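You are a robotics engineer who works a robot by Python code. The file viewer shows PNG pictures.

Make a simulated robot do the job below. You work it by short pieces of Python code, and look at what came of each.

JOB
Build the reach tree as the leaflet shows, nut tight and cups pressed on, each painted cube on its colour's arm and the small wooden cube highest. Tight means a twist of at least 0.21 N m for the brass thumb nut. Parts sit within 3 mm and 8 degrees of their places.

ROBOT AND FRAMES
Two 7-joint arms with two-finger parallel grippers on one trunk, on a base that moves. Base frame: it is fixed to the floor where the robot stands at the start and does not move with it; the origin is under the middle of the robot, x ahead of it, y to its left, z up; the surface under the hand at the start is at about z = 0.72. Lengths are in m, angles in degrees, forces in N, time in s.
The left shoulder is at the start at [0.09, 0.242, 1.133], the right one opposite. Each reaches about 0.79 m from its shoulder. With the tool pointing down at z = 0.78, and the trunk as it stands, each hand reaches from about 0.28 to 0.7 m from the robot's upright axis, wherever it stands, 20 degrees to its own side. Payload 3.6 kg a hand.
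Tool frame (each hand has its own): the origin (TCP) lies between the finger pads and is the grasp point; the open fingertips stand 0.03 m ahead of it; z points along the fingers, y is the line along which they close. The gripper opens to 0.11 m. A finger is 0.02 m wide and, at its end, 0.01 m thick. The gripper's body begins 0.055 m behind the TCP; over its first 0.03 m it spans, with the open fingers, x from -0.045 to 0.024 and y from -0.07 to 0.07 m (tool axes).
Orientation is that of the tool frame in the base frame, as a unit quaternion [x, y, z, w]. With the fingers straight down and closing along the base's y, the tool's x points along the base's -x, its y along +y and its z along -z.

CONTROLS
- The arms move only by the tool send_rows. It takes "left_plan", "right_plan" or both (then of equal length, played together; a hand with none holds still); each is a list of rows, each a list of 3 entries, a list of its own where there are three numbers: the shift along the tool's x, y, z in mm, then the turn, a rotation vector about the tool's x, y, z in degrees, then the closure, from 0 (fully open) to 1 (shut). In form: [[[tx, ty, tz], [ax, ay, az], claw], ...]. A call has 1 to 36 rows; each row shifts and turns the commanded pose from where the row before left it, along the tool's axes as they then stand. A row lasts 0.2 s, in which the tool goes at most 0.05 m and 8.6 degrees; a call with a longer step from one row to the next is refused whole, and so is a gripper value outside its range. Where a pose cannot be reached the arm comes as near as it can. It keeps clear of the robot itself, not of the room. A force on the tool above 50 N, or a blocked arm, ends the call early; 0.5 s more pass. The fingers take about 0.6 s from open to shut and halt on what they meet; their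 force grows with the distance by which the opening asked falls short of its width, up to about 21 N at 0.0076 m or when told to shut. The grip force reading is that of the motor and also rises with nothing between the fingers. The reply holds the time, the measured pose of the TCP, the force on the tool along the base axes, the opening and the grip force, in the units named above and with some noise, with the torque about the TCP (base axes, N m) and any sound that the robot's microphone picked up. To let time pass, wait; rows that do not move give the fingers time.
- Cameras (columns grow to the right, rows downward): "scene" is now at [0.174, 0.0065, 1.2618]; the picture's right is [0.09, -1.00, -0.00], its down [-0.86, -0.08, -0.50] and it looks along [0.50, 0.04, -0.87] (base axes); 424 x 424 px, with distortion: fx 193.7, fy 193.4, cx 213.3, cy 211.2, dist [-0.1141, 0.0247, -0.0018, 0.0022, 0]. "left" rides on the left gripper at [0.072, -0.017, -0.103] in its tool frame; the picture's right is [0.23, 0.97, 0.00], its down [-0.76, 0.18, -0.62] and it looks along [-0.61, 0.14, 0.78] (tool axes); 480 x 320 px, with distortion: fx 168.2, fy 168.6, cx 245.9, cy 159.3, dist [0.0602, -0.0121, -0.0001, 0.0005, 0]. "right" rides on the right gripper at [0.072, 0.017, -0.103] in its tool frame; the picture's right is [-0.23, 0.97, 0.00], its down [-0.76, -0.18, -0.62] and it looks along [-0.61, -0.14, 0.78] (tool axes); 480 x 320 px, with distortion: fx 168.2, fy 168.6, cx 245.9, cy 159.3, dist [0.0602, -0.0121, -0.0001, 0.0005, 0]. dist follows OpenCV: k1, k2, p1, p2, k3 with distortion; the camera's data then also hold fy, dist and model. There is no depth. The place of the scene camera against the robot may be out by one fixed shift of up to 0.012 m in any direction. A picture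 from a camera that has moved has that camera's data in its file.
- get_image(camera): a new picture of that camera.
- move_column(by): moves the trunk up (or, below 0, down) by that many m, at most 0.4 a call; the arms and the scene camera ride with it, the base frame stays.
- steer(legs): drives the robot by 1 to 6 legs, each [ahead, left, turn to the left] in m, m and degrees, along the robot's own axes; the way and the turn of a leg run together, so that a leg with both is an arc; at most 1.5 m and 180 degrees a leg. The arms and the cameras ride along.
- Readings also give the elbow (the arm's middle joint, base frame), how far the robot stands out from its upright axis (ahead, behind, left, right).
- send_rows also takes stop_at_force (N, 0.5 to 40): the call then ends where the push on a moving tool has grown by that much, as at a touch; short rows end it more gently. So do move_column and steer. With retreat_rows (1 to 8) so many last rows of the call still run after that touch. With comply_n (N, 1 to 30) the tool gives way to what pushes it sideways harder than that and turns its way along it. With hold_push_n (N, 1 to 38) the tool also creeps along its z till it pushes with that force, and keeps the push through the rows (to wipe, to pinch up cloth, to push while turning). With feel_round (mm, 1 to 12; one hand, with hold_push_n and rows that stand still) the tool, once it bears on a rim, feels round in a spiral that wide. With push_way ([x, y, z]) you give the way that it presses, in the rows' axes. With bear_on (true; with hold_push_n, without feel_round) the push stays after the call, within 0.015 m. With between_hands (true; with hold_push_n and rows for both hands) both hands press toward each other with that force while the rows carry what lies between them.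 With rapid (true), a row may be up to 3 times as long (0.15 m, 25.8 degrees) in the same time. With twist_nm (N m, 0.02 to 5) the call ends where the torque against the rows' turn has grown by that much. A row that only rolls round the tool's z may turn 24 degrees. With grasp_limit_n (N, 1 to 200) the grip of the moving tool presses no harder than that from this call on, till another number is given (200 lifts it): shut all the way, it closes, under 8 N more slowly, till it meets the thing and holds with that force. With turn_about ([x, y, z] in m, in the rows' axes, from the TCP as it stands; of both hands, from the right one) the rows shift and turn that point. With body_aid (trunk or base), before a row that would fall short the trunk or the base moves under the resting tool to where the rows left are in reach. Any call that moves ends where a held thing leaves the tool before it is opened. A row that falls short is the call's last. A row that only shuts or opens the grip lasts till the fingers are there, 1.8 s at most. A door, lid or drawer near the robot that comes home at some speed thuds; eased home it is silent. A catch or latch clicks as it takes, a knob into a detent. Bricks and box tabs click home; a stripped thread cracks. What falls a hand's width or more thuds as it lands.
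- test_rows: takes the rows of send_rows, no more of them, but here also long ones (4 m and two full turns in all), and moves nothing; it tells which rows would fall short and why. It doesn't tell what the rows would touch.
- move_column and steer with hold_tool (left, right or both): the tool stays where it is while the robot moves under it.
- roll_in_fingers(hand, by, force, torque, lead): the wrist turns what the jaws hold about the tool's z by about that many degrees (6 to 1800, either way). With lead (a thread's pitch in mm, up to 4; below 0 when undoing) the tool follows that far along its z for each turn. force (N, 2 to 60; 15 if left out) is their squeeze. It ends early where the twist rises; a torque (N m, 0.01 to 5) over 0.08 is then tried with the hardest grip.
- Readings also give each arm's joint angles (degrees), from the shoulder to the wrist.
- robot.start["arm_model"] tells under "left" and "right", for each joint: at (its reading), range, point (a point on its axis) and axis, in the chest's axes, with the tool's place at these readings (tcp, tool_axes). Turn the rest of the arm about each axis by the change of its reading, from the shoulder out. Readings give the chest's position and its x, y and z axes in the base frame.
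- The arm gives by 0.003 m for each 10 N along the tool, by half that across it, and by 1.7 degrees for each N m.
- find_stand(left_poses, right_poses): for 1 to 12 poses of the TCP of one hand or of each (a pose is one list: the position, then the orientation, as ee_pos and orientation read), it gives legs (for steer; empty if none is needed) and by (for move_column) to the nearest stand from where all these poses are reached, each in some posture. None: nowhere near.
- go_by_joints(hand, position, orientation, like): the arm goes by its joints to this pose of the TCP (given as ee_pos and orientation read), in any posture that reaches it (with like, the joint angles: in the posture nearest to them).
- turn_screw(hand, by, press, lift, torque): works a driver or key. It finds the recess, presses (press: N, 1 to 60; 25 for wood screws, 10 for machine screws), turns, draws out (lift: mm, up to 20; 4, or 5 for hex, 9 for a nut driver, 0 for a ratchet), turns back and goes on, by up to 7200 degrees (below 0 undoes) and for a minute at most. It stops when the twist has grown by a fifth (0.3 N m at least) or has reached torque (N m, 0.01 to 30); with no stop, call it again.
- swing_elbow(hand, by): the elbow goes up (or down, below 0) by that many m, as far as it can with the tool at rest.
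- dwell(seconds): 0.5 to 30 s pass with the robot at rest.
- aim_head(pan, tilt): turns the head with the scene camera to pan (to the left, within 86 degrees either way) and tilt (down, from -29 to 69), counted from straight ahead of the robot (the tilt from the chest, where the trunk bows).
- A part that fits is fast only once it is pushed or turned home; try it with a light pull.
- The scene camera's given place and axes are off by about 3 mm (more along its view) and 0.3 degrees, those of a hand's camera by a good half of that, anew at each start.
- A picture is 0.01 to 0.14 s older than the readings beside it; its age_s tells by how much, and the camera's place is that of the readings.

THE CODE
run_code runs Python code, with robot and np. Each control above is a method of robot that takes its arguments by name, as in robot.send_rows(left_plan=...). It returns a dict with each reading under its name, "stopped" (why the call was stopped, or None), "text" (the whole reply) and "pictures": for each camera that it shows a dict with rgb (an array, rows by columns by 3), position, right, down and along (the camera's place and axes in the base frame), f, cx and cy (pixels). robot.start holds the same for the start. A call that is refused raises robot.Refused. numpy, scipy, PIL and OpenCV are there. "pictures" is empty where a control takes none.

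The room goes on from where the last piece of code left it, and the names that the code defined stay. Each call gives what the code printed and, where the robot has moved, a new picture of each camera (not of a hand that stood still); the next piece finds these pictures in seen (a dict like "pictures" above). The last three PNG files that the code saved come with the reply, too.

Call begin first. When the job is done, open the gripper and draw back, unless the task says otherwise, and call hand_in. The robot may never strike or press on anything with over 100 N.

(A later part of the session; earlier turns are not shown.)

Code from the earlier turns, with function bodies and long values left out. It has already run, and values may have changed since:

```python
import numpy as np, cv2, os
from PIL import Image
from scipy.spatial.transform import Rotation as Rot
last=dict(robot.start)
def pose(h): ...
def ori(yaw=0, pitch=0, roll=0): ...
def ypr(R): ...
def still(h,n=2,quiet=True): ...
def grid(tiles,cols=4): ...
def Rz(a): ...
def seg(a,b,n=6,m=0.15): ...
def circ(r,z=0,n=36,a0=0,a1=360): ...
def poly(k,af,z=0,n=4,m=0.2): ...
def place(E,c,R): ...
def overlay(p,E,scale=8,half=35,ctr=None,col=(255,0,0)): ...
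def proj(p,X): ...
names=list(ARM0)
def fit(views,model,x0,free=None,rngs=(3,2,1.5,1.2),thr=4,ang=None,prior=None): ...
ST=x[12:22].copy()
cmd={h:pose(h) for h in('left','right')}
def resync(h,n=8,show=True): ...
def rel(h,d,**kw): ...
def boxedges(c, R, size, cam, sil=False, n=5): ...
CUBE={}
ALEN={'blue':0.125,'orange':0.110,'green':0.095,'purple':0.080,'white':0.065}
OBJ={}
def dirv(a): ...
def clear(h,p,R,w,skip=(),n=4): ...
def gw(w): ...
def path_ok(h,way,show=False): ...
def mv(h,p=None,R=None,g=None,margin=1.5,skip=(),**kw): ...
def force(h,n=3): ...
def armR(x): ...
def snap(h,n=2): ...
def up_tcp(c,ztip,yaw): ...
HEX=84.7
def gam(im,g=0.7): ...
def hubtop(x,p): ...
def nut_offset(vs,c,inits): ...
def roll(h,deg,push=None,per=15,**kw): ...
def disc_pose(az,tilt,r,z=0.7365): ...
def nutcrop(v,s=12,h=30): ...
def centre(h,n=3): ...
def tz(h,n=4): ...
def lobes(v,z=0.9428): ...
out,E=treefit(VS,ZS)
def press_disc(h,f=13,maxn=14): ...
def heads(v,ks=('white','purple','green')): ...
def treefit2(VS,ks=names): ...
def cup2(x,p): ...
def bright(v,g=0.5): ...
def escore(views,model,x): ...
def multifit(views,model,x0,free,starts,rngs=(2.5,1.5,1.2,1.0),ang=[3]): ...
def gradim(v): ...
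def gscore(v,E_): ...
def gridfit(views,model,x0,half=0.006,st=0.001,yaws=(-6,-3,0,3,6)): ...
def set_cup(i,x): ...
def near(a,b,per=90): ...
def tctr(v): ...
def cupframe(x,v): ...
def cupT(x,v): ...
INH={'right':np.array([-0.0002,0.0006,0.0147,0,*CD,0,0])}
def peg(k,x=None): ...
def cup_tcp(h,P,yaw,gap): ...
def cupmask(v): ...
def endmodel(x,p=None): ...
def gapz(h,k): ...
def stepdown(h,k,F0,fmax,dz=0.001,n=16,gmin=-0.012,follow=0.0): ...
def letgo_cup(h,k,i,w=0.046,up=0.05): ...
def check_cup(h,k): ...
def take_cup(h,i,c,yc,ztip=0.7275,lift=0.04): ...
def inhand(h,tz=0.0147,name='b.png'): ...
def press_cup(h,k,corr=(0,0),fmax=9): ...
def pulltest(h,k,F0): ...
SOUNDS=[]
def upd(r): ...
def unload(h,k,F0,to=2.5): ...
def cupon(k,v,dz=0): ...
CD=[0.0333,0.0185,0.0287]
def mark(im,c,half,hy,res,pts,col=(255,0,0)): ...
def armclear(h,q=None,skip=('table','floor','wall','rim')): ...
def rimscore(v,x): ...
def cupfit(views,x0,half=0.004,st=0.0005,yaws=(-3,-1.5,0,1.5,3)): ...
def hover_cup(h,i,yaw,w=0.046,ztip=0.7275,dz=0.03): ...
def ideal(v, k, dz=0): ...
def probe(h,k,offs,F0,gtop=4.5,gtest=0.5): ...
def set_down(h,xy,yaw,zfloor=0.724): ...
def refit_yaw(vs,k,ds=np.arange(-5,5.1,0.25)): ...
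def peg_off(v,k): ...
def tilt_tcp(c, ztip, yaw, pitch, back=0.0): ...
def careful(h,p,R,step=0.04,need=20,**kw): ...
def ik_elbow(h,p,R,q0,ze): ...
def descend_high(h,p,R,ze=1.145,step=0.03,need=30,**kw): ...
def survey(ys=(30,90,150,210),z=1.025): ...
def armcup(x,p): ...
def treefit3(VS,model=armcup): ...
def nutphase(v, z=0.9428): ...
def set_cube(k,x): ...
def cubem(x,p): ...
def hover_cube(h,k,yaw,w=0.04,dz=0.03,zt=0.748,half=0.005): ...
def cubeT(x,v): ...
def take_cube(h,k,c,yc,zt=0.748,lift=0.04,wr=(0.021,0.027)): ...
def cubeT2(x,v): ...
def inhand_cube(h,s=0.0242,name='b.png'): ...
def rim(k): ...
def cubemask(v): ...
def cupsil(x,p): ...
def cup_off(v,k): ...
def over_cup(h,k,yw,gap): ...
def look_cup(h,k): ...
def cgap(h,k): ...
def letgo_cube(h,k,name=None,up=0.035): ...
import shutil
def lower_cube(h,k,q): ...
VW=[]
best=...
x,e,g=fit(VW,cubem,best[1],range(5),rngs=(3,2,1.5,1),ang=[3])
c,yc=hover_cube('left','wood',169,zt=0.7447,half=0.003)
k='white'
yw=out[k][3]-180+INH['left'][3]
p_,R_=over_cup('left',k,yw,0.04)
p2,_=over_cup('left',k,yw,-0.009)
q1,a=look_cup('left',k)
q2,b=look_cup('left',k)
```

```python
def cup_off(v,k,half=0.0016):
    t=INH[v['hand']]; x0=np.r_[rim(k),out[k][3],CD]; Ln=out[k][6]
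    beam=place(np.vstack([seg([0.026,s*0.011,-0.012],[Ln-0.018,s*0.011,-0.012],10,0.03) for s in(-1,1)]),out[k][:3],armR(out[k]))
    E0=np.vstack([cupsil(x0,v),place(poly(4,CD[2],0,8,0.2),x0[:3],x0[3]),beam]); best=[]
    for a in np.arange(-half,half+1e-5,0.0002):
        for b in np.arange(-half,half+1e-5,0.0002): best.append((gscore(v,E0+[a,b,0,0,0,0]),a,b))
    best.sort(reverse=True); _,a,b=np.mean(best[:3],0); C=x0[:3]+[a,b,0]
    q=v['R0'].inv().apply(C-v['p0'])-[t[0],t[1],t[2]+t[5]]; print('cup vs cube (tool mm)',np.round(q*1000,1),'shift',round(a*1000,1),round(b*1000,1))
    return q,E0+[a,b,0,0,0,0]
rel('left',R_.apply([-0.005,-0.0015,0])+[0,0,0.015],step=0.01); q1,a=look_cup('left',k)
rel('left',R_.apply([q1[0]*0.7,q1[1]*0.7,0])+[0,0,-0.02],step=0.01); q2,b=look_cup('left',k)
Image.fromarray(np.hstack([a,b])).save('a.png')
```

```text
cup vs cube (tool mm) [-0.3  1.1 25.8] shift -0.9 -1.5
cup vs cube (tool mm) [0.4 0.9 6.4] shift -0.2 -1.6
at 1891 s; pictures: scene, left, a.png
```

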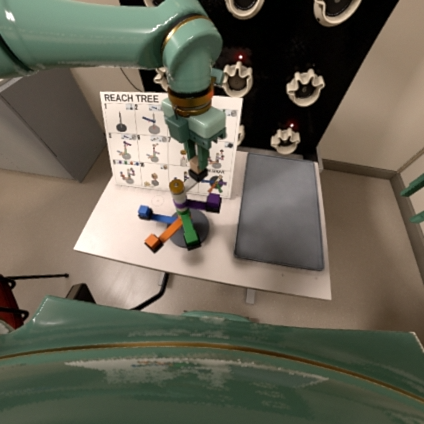

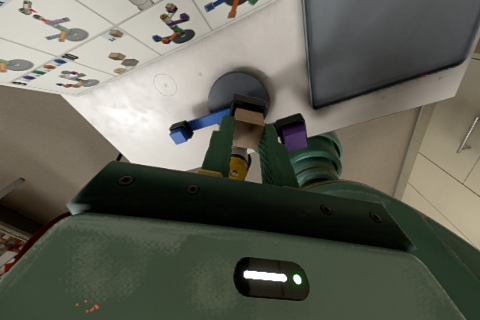

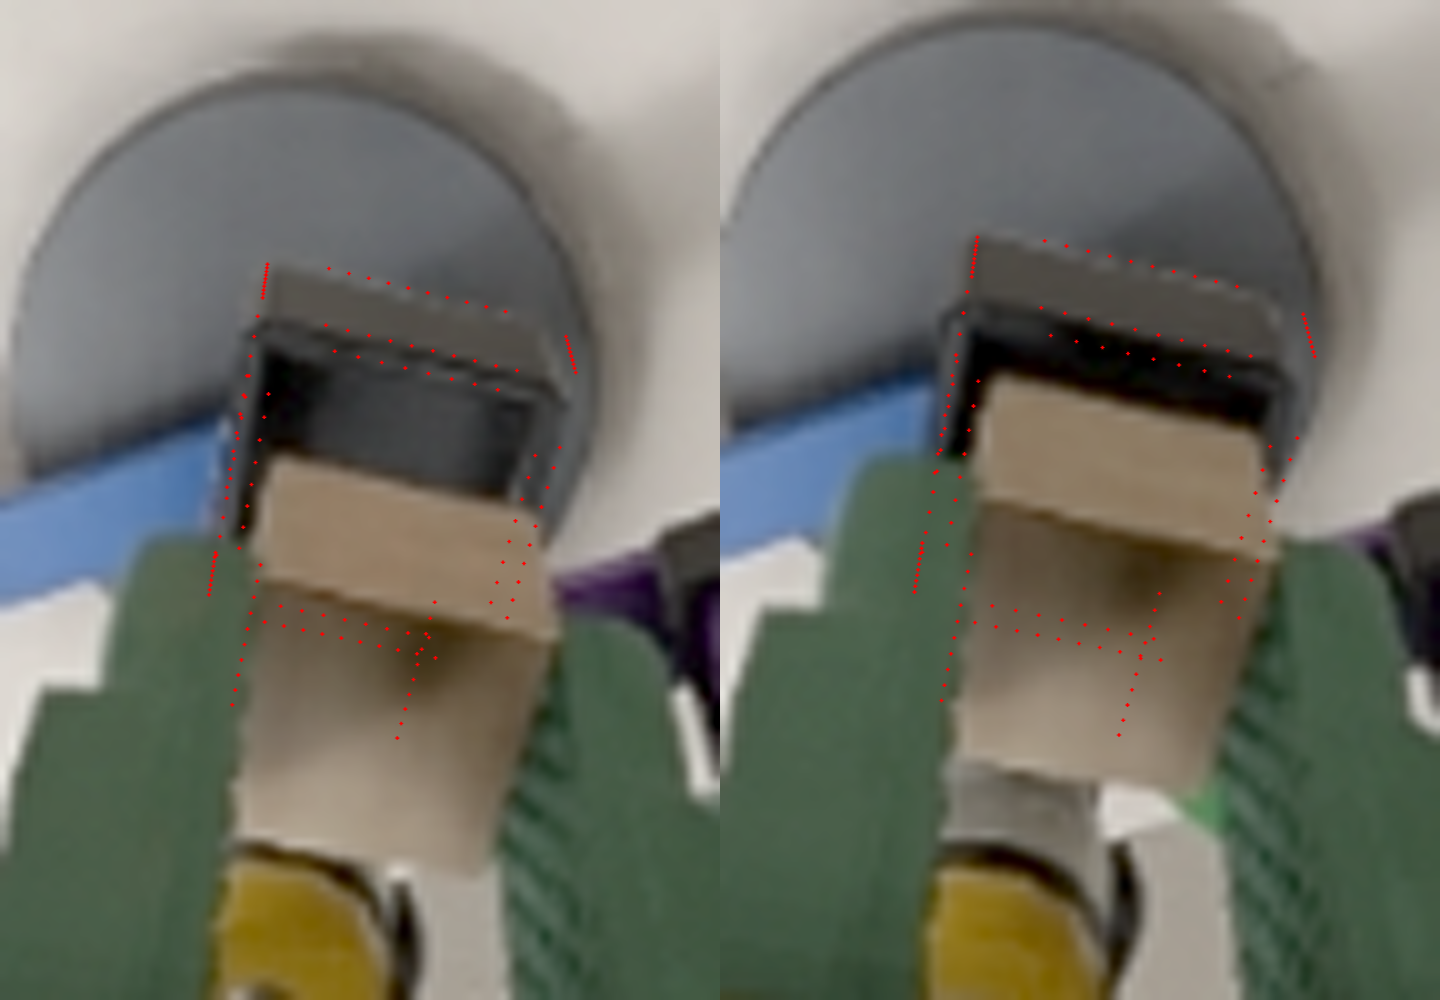

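```python
h='left'; z0=cmd[h][0][2]-q2[2]
rel(h,R_.apply([0.0001,-0.0004,0]),margin=-10); F0,_=force(h,5)
r=rel(h,[0,0,-q2[2]-0.003],margin=-20,step=0.003,stop_at_force=2.5)
v=cubemask(bright(snap(h,3),0.6)); 
def under(v,k):
    t=INH[v['hand']]; C=v['p0']+v['R0'].apply([t[0],t[1],t[2]+t[5]]); x0=np.r_[C[:2],rim(k)[2],out[k][3],CD]
    return np.vstack([cupsil(x0,v),place(poly(4,CD[2],0,8,0.2),x0[:3],x0[3])])
a=overlay(v,under(v,k),10,(36,50),ctr=rim(k))
for i in range(10):
    F,T=force(h,3); d=F-F0; print(round((cmd[h][0][2]-z0)*1000,1),np.round(d,1),round(pose(h)[0][2],4),end=' | ')
    if d[2]>2 or cmd[h][0][2]-z0<-0.0115: break
    rel(h,[0,0,-0.001],margin=-20,quiet=True)
v=cubemask(bright(snap(h,3),0.6)); Image.fromarray(np.hstack([a,overlay(v,under(v,k),10,(36,50),ctr=rim(k))])).save('a.png')
```

```text
-3.0 [-0.7 -0.1 -0.9] 0.9757 | -4.0 [ 0.2  0.4 -0.5] 0.9745 | -5.0 [-1.   0.5 -0.8] 0.9739 | -6.0 [-0.1  0.4 -0.4] 0.9726 | -7.0 [-0.3 -0.2  0.9] 0.9718 | -8.0 [ 0.3 -0.9  3.5] 0.9717 |
at 1903 s; pictures: scene, left, a.png
```

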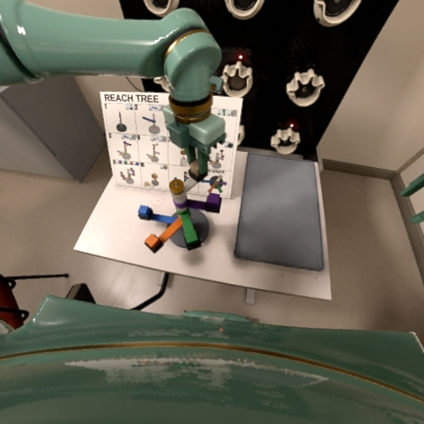

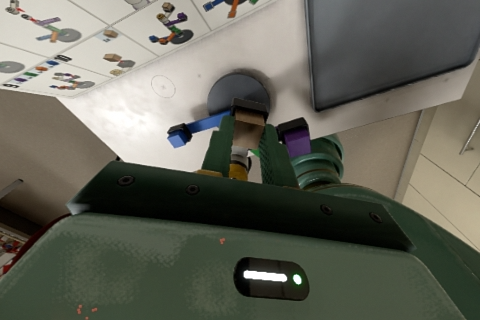

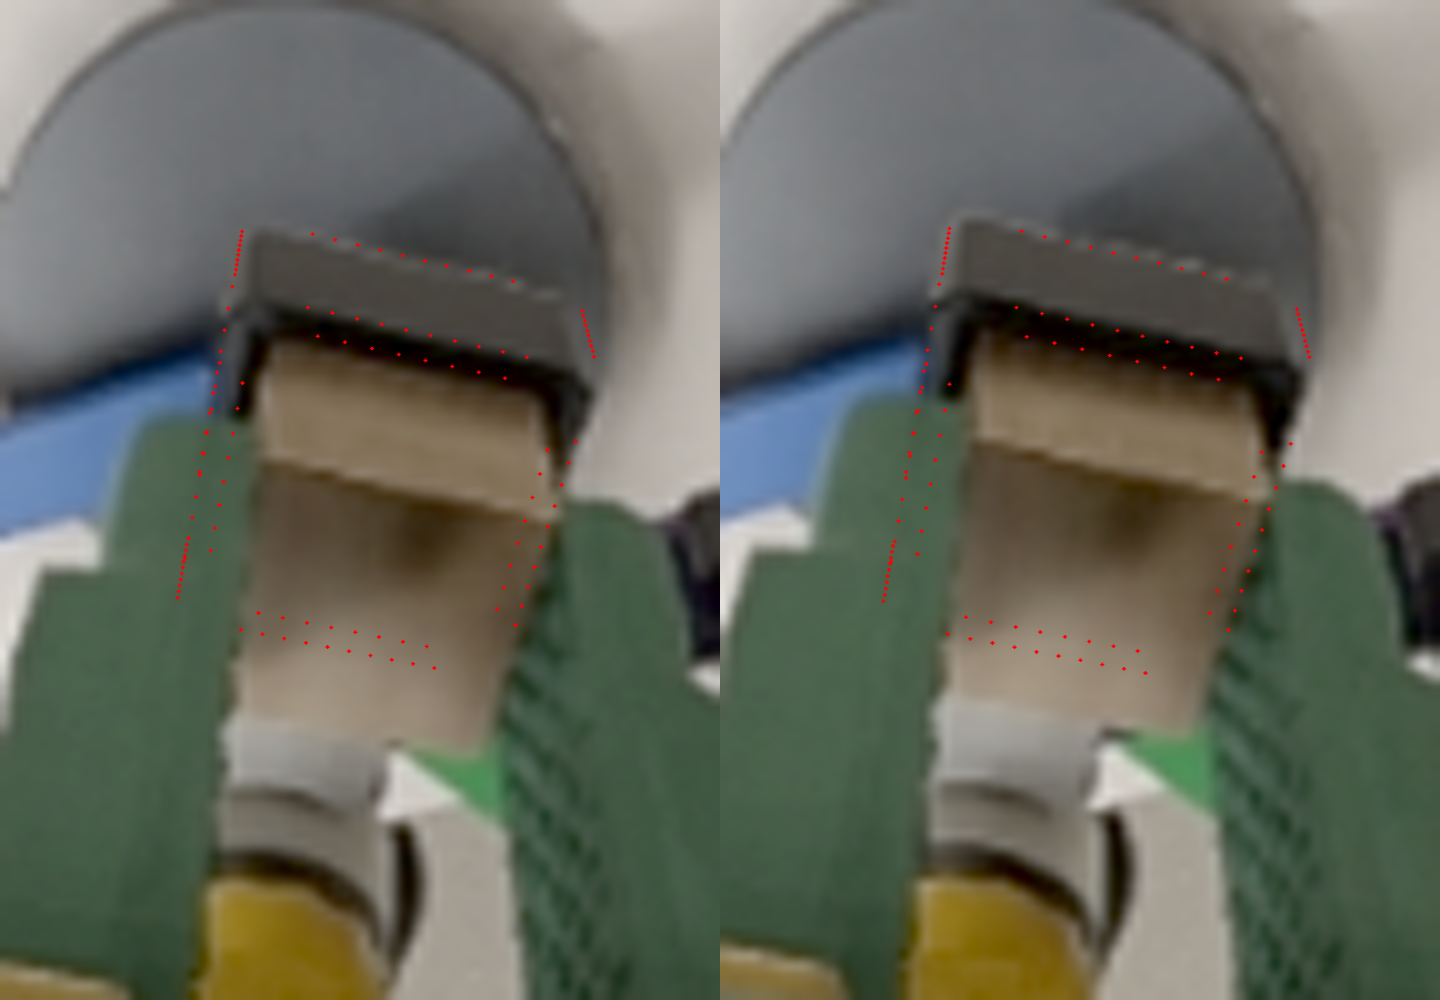

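```python
rel('left',[0,0,0.0006],margin=-20); letgo_cube('left',k,'cube_wood'); shutil.copy('a.png','b.png')
careful('left',np.r_[cmd['left'][0][:2],1.06],cmd['left'][1],0.06); careful('left',[0.42,0.30,1.06],cmd['left'][1],0.08); mv('left',[0.40,0.42,1.0],g=0.0)
mv('right',[0.42,-0.2,1.05],ori(85,0),g=0.0)
VS=survey(ys=(0,60,120,180,240),z=1.04); print(SOUNDS[-1])
Image.fromarray(grid([overlay(v,np.array([[9,9,9,0,0,1.]]),3,(110,80),ctr=np.r_[ST[:2],0.88]) for v in VS],2)).save('a.png')
```

```text
cube-cup(model) [-0.6  0.2] yaw 0.9 0.12
(1633.9, 'heard: snap')
left [0.4666 0.0685 1.0631] [(248, 'cube_wood'), (254, 'nut')] [0.3661, 0.3412, 1.2476] [125.9, 23.6, -98.0, 100.0, -101.3, 107.0, 3.6]
left [0.419 0.3   1.062] [(298, 'nut'), (304, 'post')] [0.2259, 0.5101, 1.2197] [138.1, 64.4, -109.9, 118.9, -108.3, 115.8, -22.9]
(1633.9, 'heard: snap')
at 1932 s; pictures: scene, right, left, b.png, a.png
```

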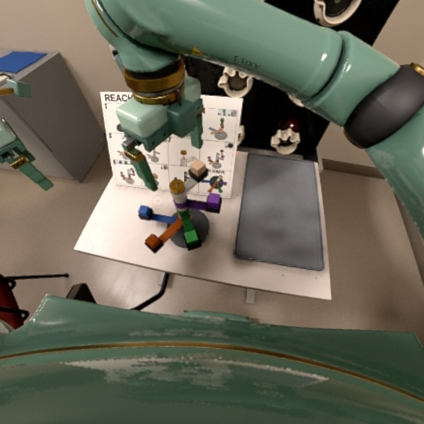

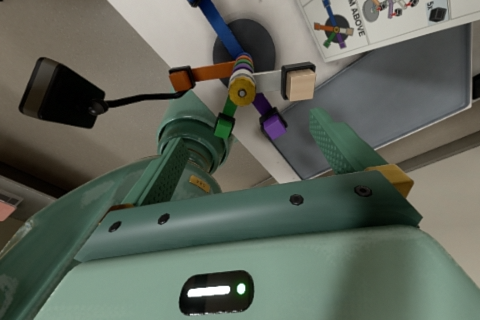

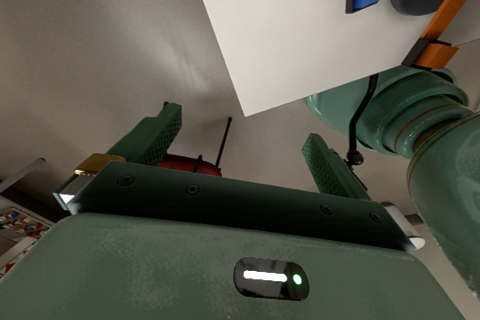

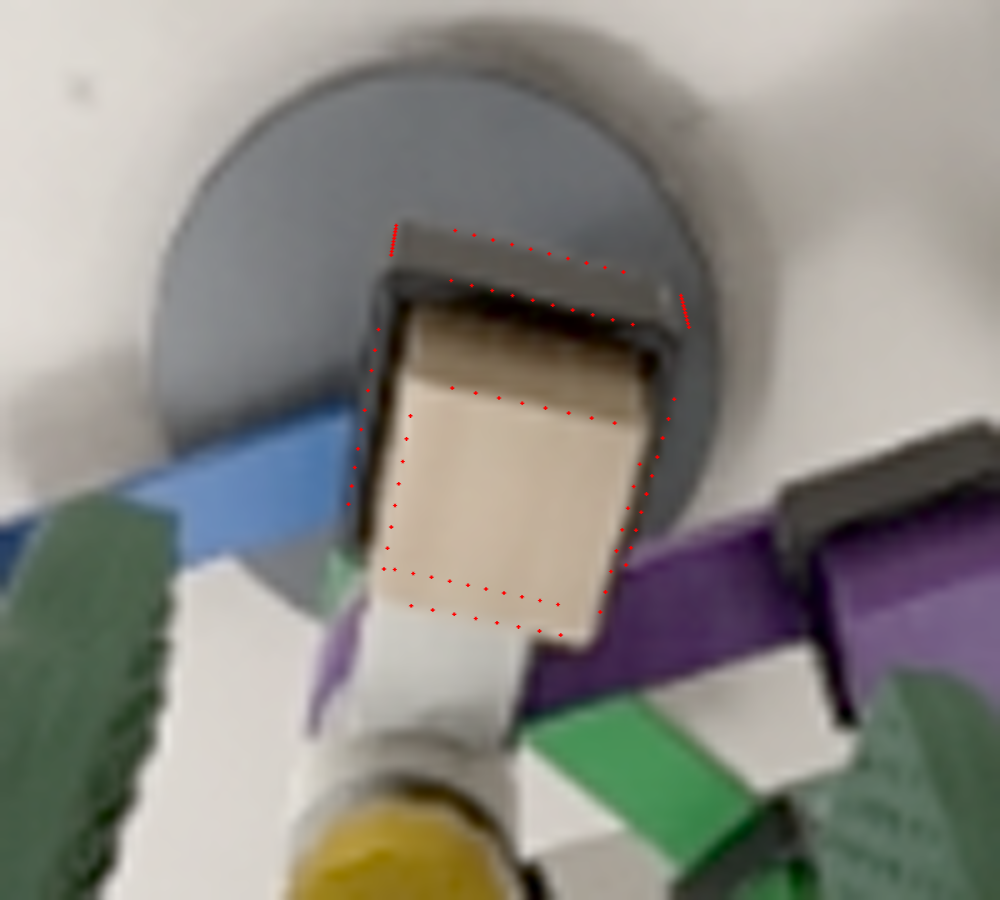

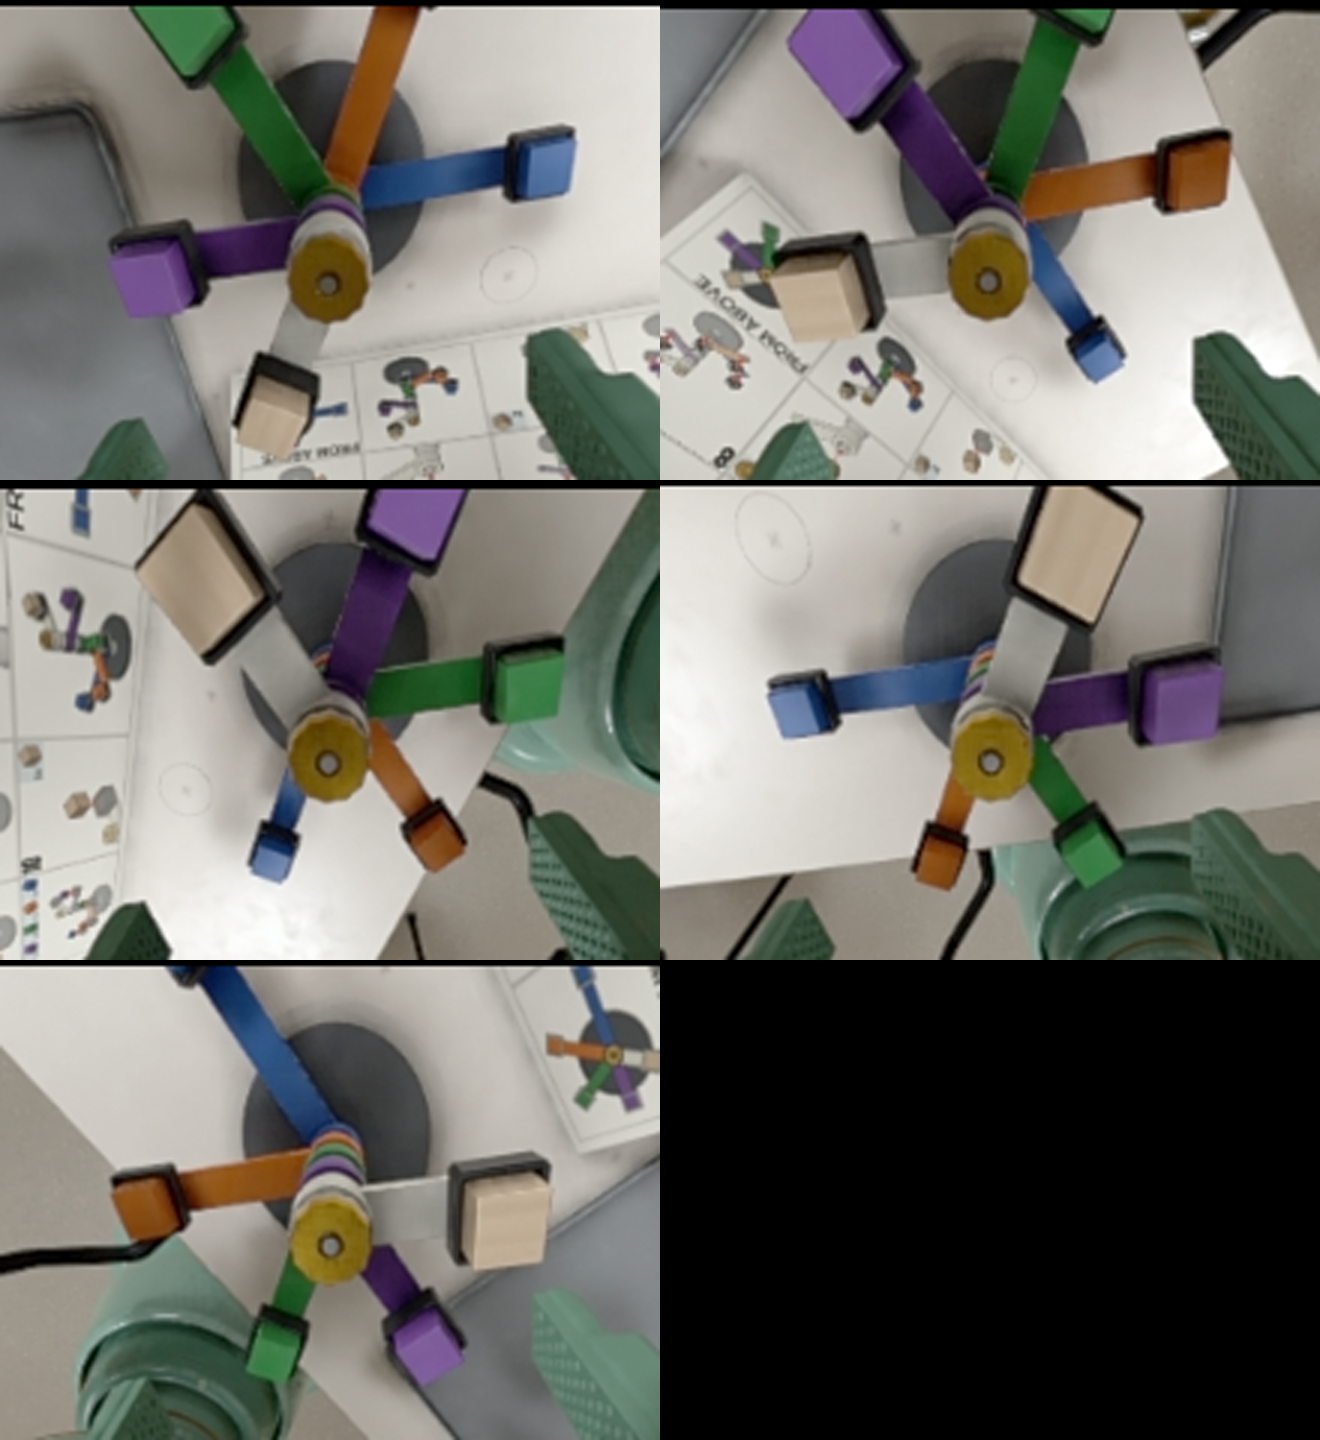

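```python
def beamonly(x,p):
    Ln,hw,zb=x[6:9]
    E_=place(np.vstack([seg([0.026,s*hw,-zb],[Ln-0.02,s*hw,-zb],12,0.03) for s in(-1,1)]),x[:3],armR(x)); c=x[:3]+armR(x)@np.array([Ln,0,-zb+0.0185])
    B=boxedges(c,armR(x),(0.0333,0.0333,0.0185),p['position'],True,6); B[(B[:,2]>c[2]-0.002)&(B[:,2]<10)&(((B[:,:2]-c[:2])@(p['position'][:2]-c[:2]))<0),2]+=50
    return np.vstack([E_,B])
treefit3(VS,beamonly)
def cubetop(x,p):
    E_=boxedges(x[:3],x[3],(x[4],x[4],0.011),p['position'],False,8); E_[(E_[:,2]<x[2]-0.0105),2]+=50; return E_
T_=[]; CF={}
for k_ in names:
    C=rim(k_); x0=np.r_[C[:2],C[2]+0.017,out[k_][3],0.0242]
    vs=[v for v in VS if (lambda u:20<u[0]<460 and 22<u[1]<175)(proj(v,x0[:3])[0])]
    x,s=gridfit(vs,cubetop,x0,0.003,0.00075,(-3,0,3)); x,e,g=fit(vs,cubetop,x,[0,1,2,3],rngs=(1.5,1.2,1),ang=[3]); CF[k_]=x
    d=Rz(out[k_][3]).T@(x[:3]-C); Pn=ST[:2]+dirv(HEX+60*names.index(k_))[:2]*ALEN[k_]
    print(k_,len(vs),'in cup: radial %.1f tangential %.1f top above rim %.1f yaw %.1f'%(*(d*1000),x[3]-out[k_][3]),'| from ideal place %.1f mm'%(np.linalg.norm(x[:2]-Pn)*1000),round(e,2))
    T_+=[overlay(v,np.vstack([cubetop(x,v),beamonly(out[k_],v)]),6,25,ctr=x[:3]) for v in (vs+vs)[:4]]
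Image.fromarray(grid(T_,4)).save('a.png')
```

```text
blue yaw 84.05 off -0.65 = -1.4 mm 0.21 0.46
orange yaw 145.83 off 1.13 = 2.2 mm 0.33 0.43
green yaw 204.17 off -0.53 = -0.9 mm 0.41 0.42
purple yaw 264.14 off -0.56 = -0.8 mm 0.48 0.42
white yaw 322.81 off -1.89 = -2.1 mm 0.31 0.44
blue 4 in cup: radial -0.5 tangential 0.4 top above rim 19.6 yaw 0.1 | from ideal place 1.1 mm 0.24
orange 4 in cup: radial -1.3 tangential 0.6 top above rim 19.0 yaw 1.6 | from ideal place 3.1 mm 0.33
green 3 in cup: radial -1.2 tangential -0.7 top above rim 20.5 yaw 3.3 | from ideal place 2.0 mm 0.24
purple 3 in cup: radial 1.8 tangential 0.9 top above rim 15.7 yaw -0.1 | from ideal place 1.8 mm 0.29
white 5 in cup: radial 0.4 tangential -0.6 top above rim 17.5 yaw 1.2 | from ideal place 2.6 mm 0.37
at 1932 s; pictures: a.png
```

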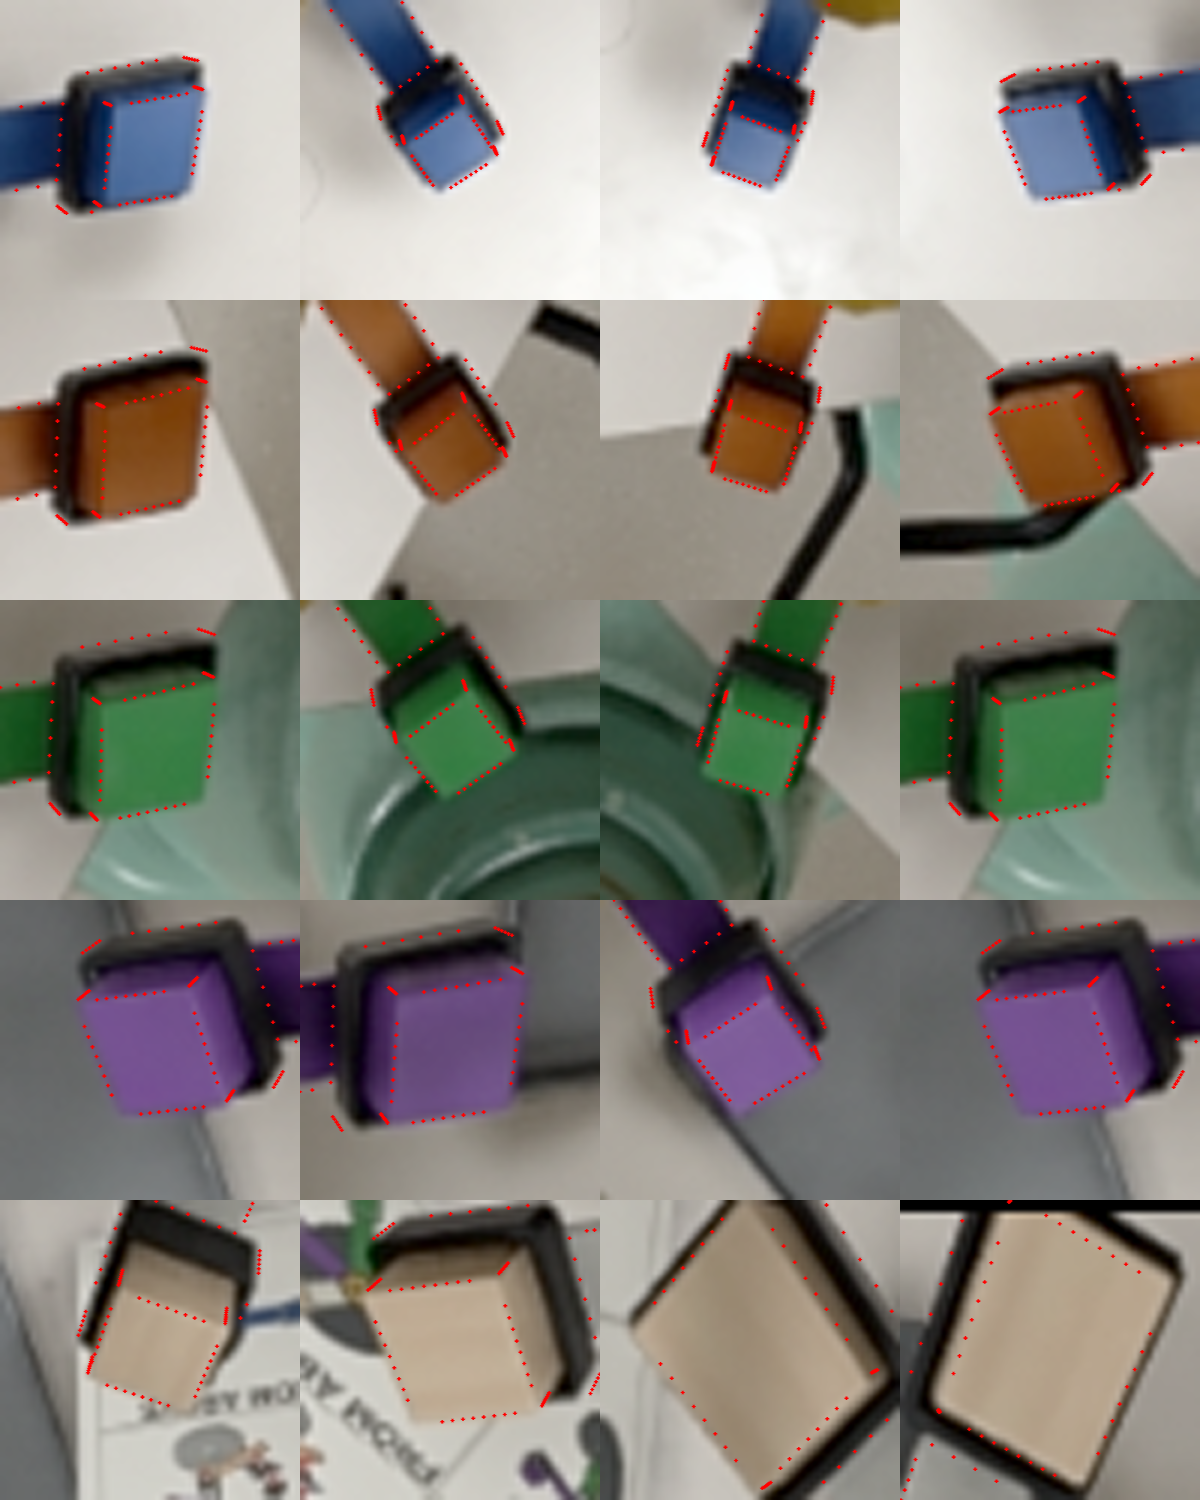

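```python
for k_ in names:
    x=CF[k_]; OBJ['cube_'+('wood' if k_=='white' else k_)]=[('b',x[:2],x[3],0.0126,0.0126,x[2]-0.025,x[2]+0.001)]
k='orange'; yw=out[k][3]-180; p_,R_=up_tcp(peg(k),0.806,yw)
print(clear('right',p_,R_,0.05,(),4))
mv('right',np.r_[ST[:2],1.04],ori(120,0),g=gw(0.05)); mv('right',[0.35,0.08,1.04],ori(20,0)); mv('right',np.r_[p_[:2],1.02],R_)
careful('right',p_+[0,0,0.045],R_,0.04); still('right',2); resync('right',2); mv('right',p_+[0,0,0.045],R_)
def heads2(v,ks=('orange','blue')):
    o=[]
    for k_ in ks:
        x,e,g=fit([v],beamonly,out[k_],[3],rngs=(2.5,1.5,1.2),ang=[3,4,5]); o.append(x)
    return o
v=bright(snap('right',3),0.7); o=heads2(v); print([round(x[3],2) for x in o],v['R0'].inv().apply(peg(k,o[0])-v['p0']))
Image.fromarray(overlay(v,np.vstack([beamonly(x,v) for x in o]),6,(100,60),ctr=peg(k)+[0.02,0.02,0])).save('a.png')
```

```text
[(8.0, 'fing', 'cup2'), (11.5, 'fing', 'cube_orange'), (14.7, 'fing', 'orange'), (23.2, 'body', 'cube_green')]
right [0.3222 0.1709 0.8822] [(102, 'nut'), (108, 'post')] [0.3624, -0.092, 1.1924] [115.6, -23.5, -111.6, 87.2, 127.1, -75.3, 159.7]
resync right 2 [ 0.3 -0.1 -0.1] [ 0.43  0.23 -0.02]
[np.float64(145.23), np.float64(83.13)] [0.0004 0.001  0.0755]
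at 1944 s; pictures: scene, right, a.png
```

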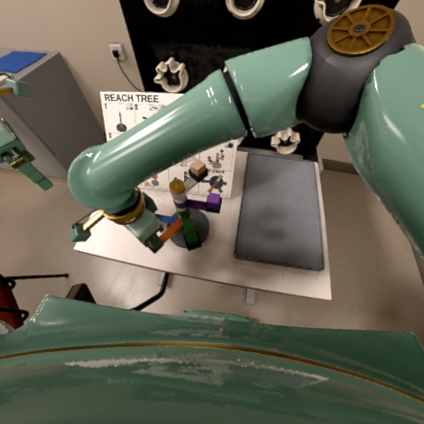

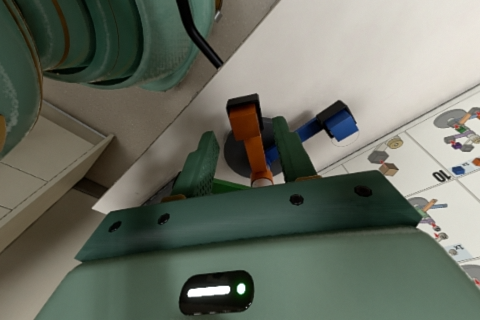

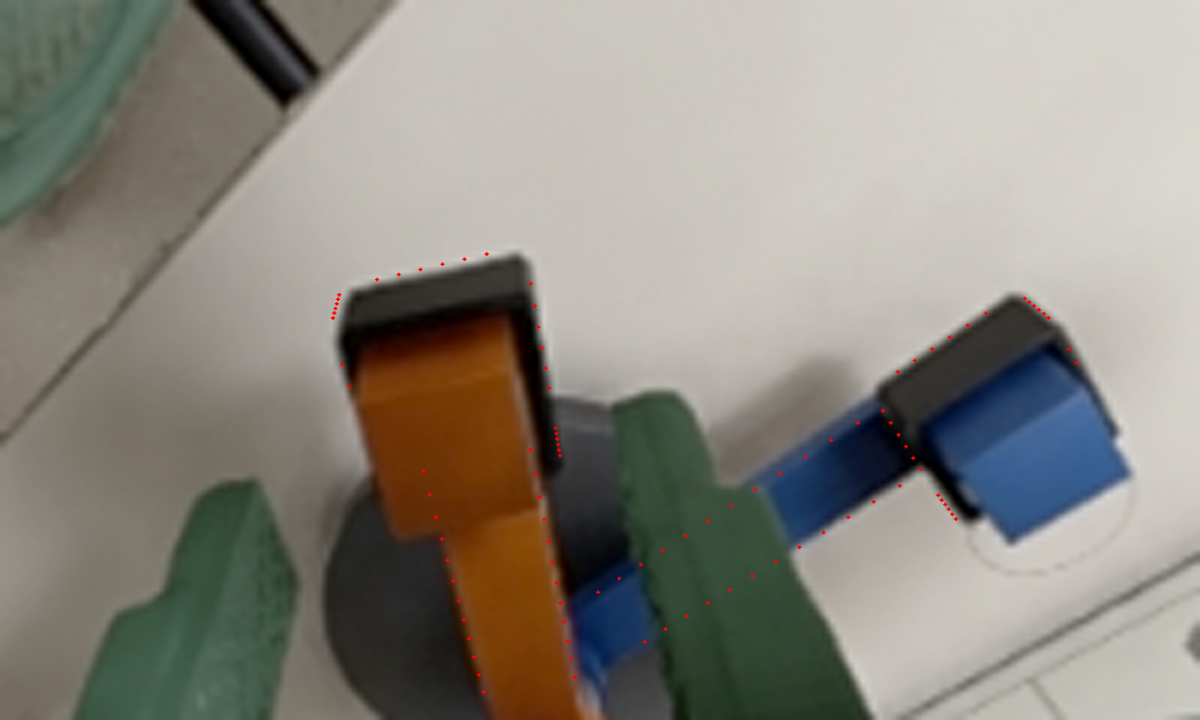

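```python
r=mv('right',p_,R_,step=0.01,stop_at_force=3); assert not r['stopped']
ty=R_.apply([0,1,0]); F0,_=force('right',5)
def state():
    v=bright(snap('right',2),0.7); o=heads2(v); q=v['R0'].inv().apply(peg(k,o[0])-v['p0']); return v,o,o[0][3]-o[1][3],q
v,o,d0,q=state(); print(round(d0,2),np.round(q*1000,1))
rel('right',ty*(0.008+q[1]-0.0025),margin=-10,step=0.003,quiet=True)
for i in range(10):
    v,o,d,q=state(); F,T=force('right',3); print(i,round(d,2),[round(x[3],2) for x in o],np.round(q*1000,1),round((F-F0)@ty,1))
    if d<d0-1.05 or (F-F0)@ty<-3: break
    rel('right',ty*0.0007,margin=-10,quiet=True)
Image.fromarray(overlay(v,np.vstack([beamonly(x,v) for x in o]),6,(100,60),ctr=peg(k)+[0.02,0.02,0])).save('a.png')
rel('right',-ty*0.007,margin=-10,step=0.003); print(SOUNDS[-1])
```

```text
61.47 [-0.5 -0.  29.8]
0 62.34 [np.float64(145.76), np.float64(83.42)] [ 0.6 -6.3 30. ] -0.5
1 62.16 [np.float64(145.54), np.float64(83.38)] [ 0.6 -6.1 30. ] -0.2
2 62.63 [np.float64(145.92), np.float64(83.29)] [-0.1 -7.9 30.1] -0.4
3 62.49 [np.float64(146.08), np.float64(83.59)] [ 0.2 -8.7 29.7] -1.5
4 62.32 [np.float64(145.59), np.float64(83.27)] [ 0.4 -9.  29.7] -3.5
(1633.9, 'heard: snap')
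at 1958 s; pictures: scene, right, a.png
```

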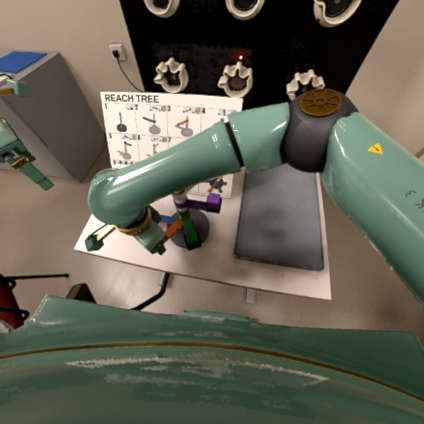

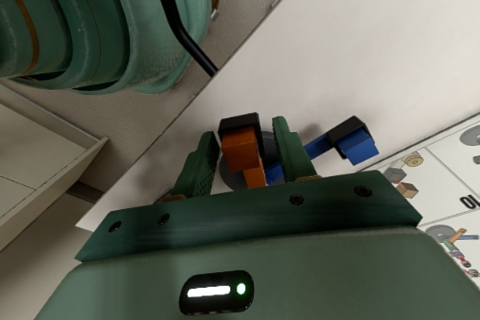

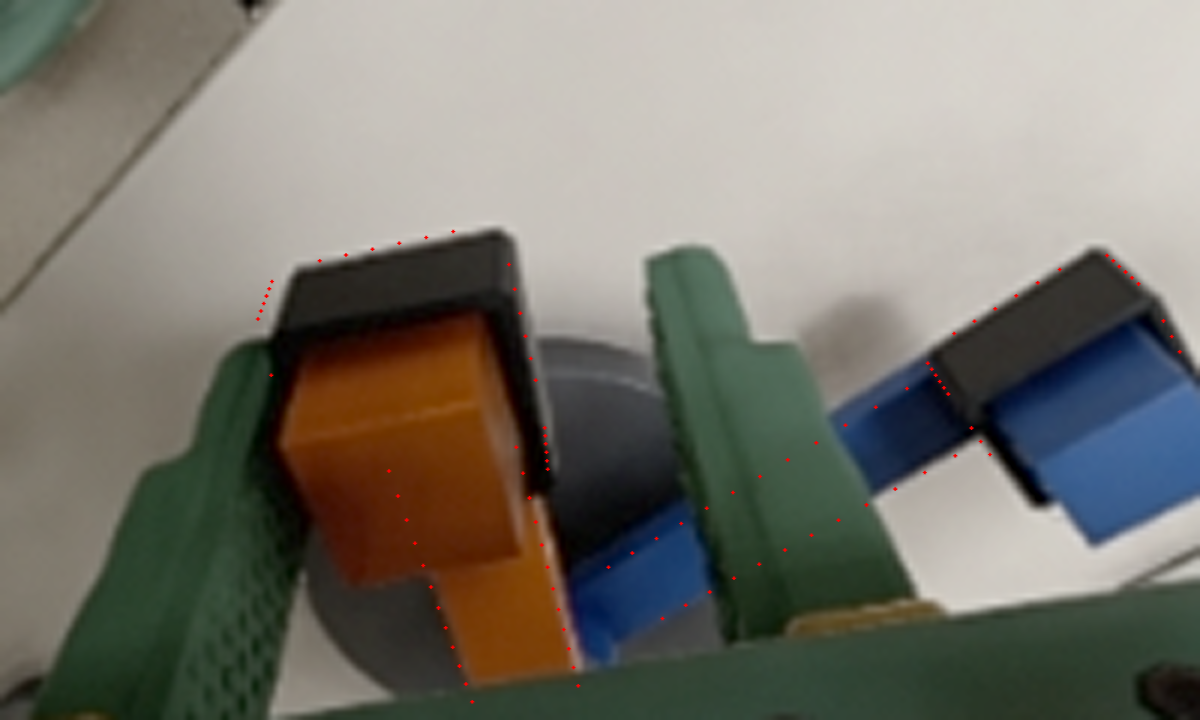

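```python
rel('right',[0,0,0.05],margin=-10,step=0.015)
careful('right',np.r_[cmd['right'][0][:2],1.03],cmd['right'][1],0.06); mv('right',[0.35,0.08,1.04],ori(30,0),g=gw(0.046)); mv('right',np.r_[ST[:2],1.03],ori(132,0)); still('right',2); resync('right',2)
mv('right',np.r_[ST[:2],0.985],ori(132,0),skip=('nut','post'),step=0.015)
def nut_off(v):
    m=lambda x,p: place(np.vstack([circ(0.0156,0,40),circ(0.0048,0,16)]),x[:3],0)
    x,e,g=fit([v],m,np.r_[ST[:2],0.9428],[0,1],rngs=(4,3,2,1.5),ang=[]); q=v['R0'].inv().apply(x-v['p0']); print('nut in tool',np.round(q*1000,1),round(e,2)); return q,overlay(v,m(x,v),10,36,ctr=x)
q,a=nut_off(snap('right',3)); R_=cmd['right'][1]
print(clear('right',np.r_[ST[:2],0.9625],R_,0.046,('nut','post'),3))
r=rel('right',R_.apply([q[0],q[1]-0.0004,0])+[0,0,-(q[2]-0.0205)],skip=('nut','post'),step=0.008,stop_at_force=4)
vn0=snap('right',3); q,b=nut_off(vn0); Image.fromarray(np.hstack([a,b])).save('a.png')
```

```text
right [0.3209 0.1737 1.032 ] [(236, 'nut'), (239, 'post')] [0.3509, -0.1143, 1.2423] [123.8, -19.1, -91.3, 84.6, 143.1, -100.9, 167.5]
resync right 2 [-1.3  0.1  1. ] [-0.15 -0.26  0.19]
nut in tool [ 2.1  2.5 42.4] 0.55
[(8.4, 'fing', 'white'), (25.4, 'fing', 'sp1'), (33.4, 'fing', 'cup1')]
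nut in tool [ 0.6  0.6 20. ] 0.43
at 1972 s; pictures: scene, right, a.png
```

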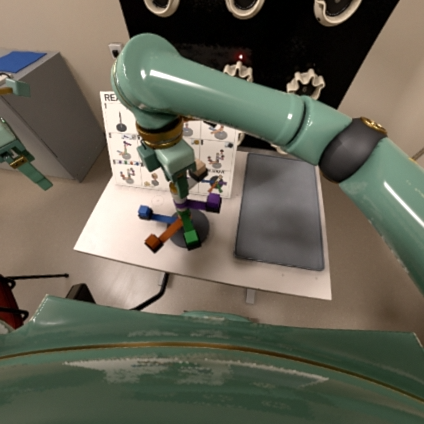

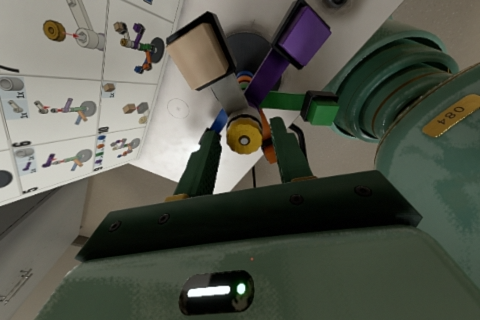

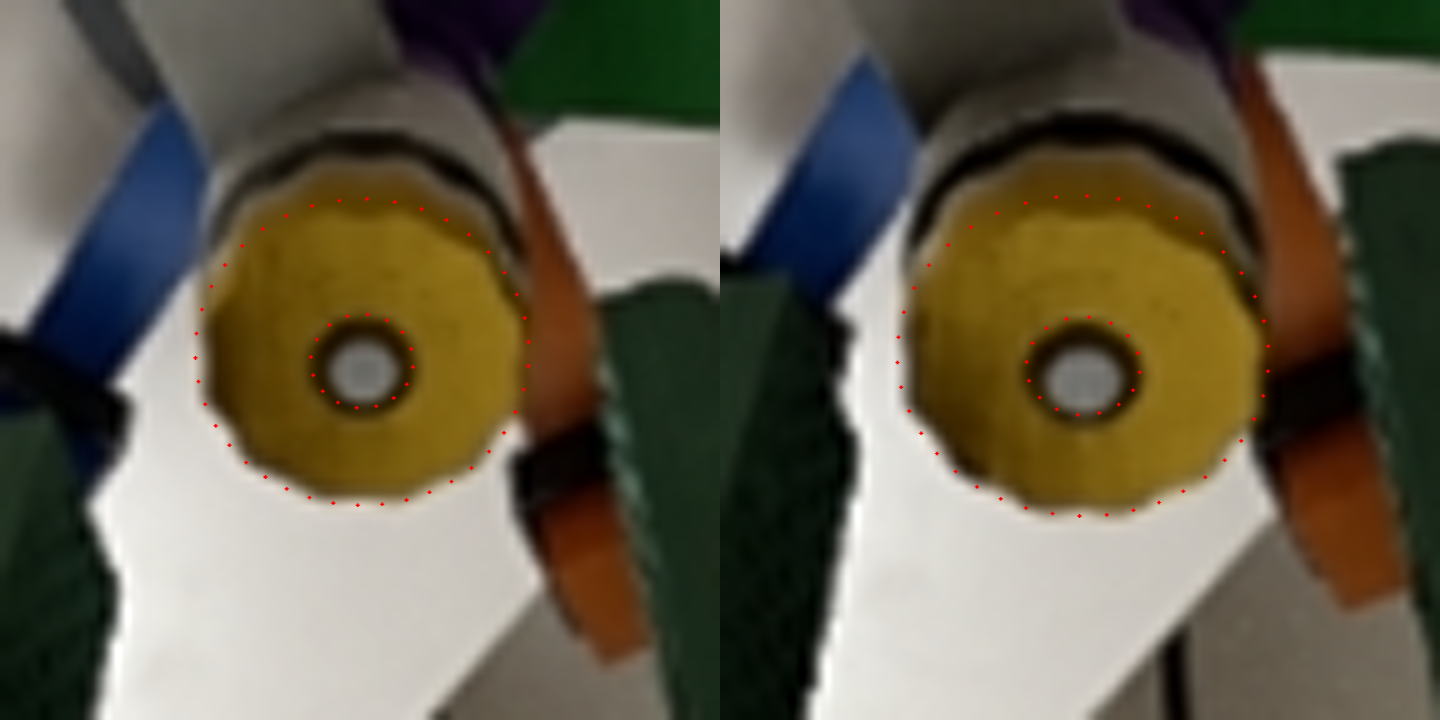

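```python
mv('right',g=1.0,hold=2,margin=-10,grasp_limit_n=8)
for i in range(3):
    F,T=force('right',5); ay=cmd['right'][1].apply([0,1,0]); f=F@ay; print(last['right_gripper_width'],F,T)
    if abs(f)<1.2: break
    rel('right',ay*np.clip(f*0.00012,-0.0008,0.0008),margin=-10,quiet=True)
mv('right',g=1.0,hold=2,margin=-10,grasp_limit_n=200); print(tz('right',3),last['right_gripper_width'],last['right_finger_force'])
y0=ypr(pose('right')[1])[0]; tot=0
for i in range(4):
    r=upd(robot.send_rows(right_plan=[[[0,0,0],[0,0,1.1],1.0]])); tot+=1.1; print(round(y0-ypr(pose('right')[1])[0],1),last['right_ft_torque'],last['right_wrist_force'],last['right_gripper_width'],r['t'])
    cmd['right']=(cmd['right'][0],cmd['right'][1]*Rot.from_rotvec([0,0,np.radians(1.1)]))
    if abs(last['right_ft_torque'][2])>0.3: break
print(still('right',2)['right_ft_torque'])
mv('right',g=gw(0.046),hold=2,margin=-10)
vn1=snap('right',3)
def rel_angles(v):
    v=bright(v,0.7); o=heads2(v,('white','purple','green')); return [round(x[3],2) for x in o],nutphase(v)
print(rel_angles(vn0),rel_angles(vn1),SOUNDS[-1])
Image.fromarray(np.hstack([lobes(vn0),lobes(vn1)])).save('a.png')
```

```text
0.0309 [ 3.5 -1.2 -0.6] [-0.03 -0.02 -0.02]
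0.0309 [ 1.3  0.4 -0.3] [-0.04 -0.09  0.01]
0.0309 [-1.6 -0.8  0.1] [-0.02 -0.03  0.  ]
[-1.8667  2.      0.2    -0.0133 -0.0167 -0.01  ] 0.0305 20.5
0.4 [0.05, 0.0, 0.4] [-1.8, 1.9, 0.4] 0.0305 1981.3
[0.0, 0.04, 0.32]
([np.float64(323.41), np.float64(264.48), np.float64(204.72)], (np.float64(12.8), np.float64(0.34), 70)) ([np.float64(322.26), np.float64(264.45), np.float64(204.54)], (np.float64(12.2), np.float64(0.36), 70)) (1633.9, 'heard: snap')
at 1984 s; pictures: scene, a.png
```

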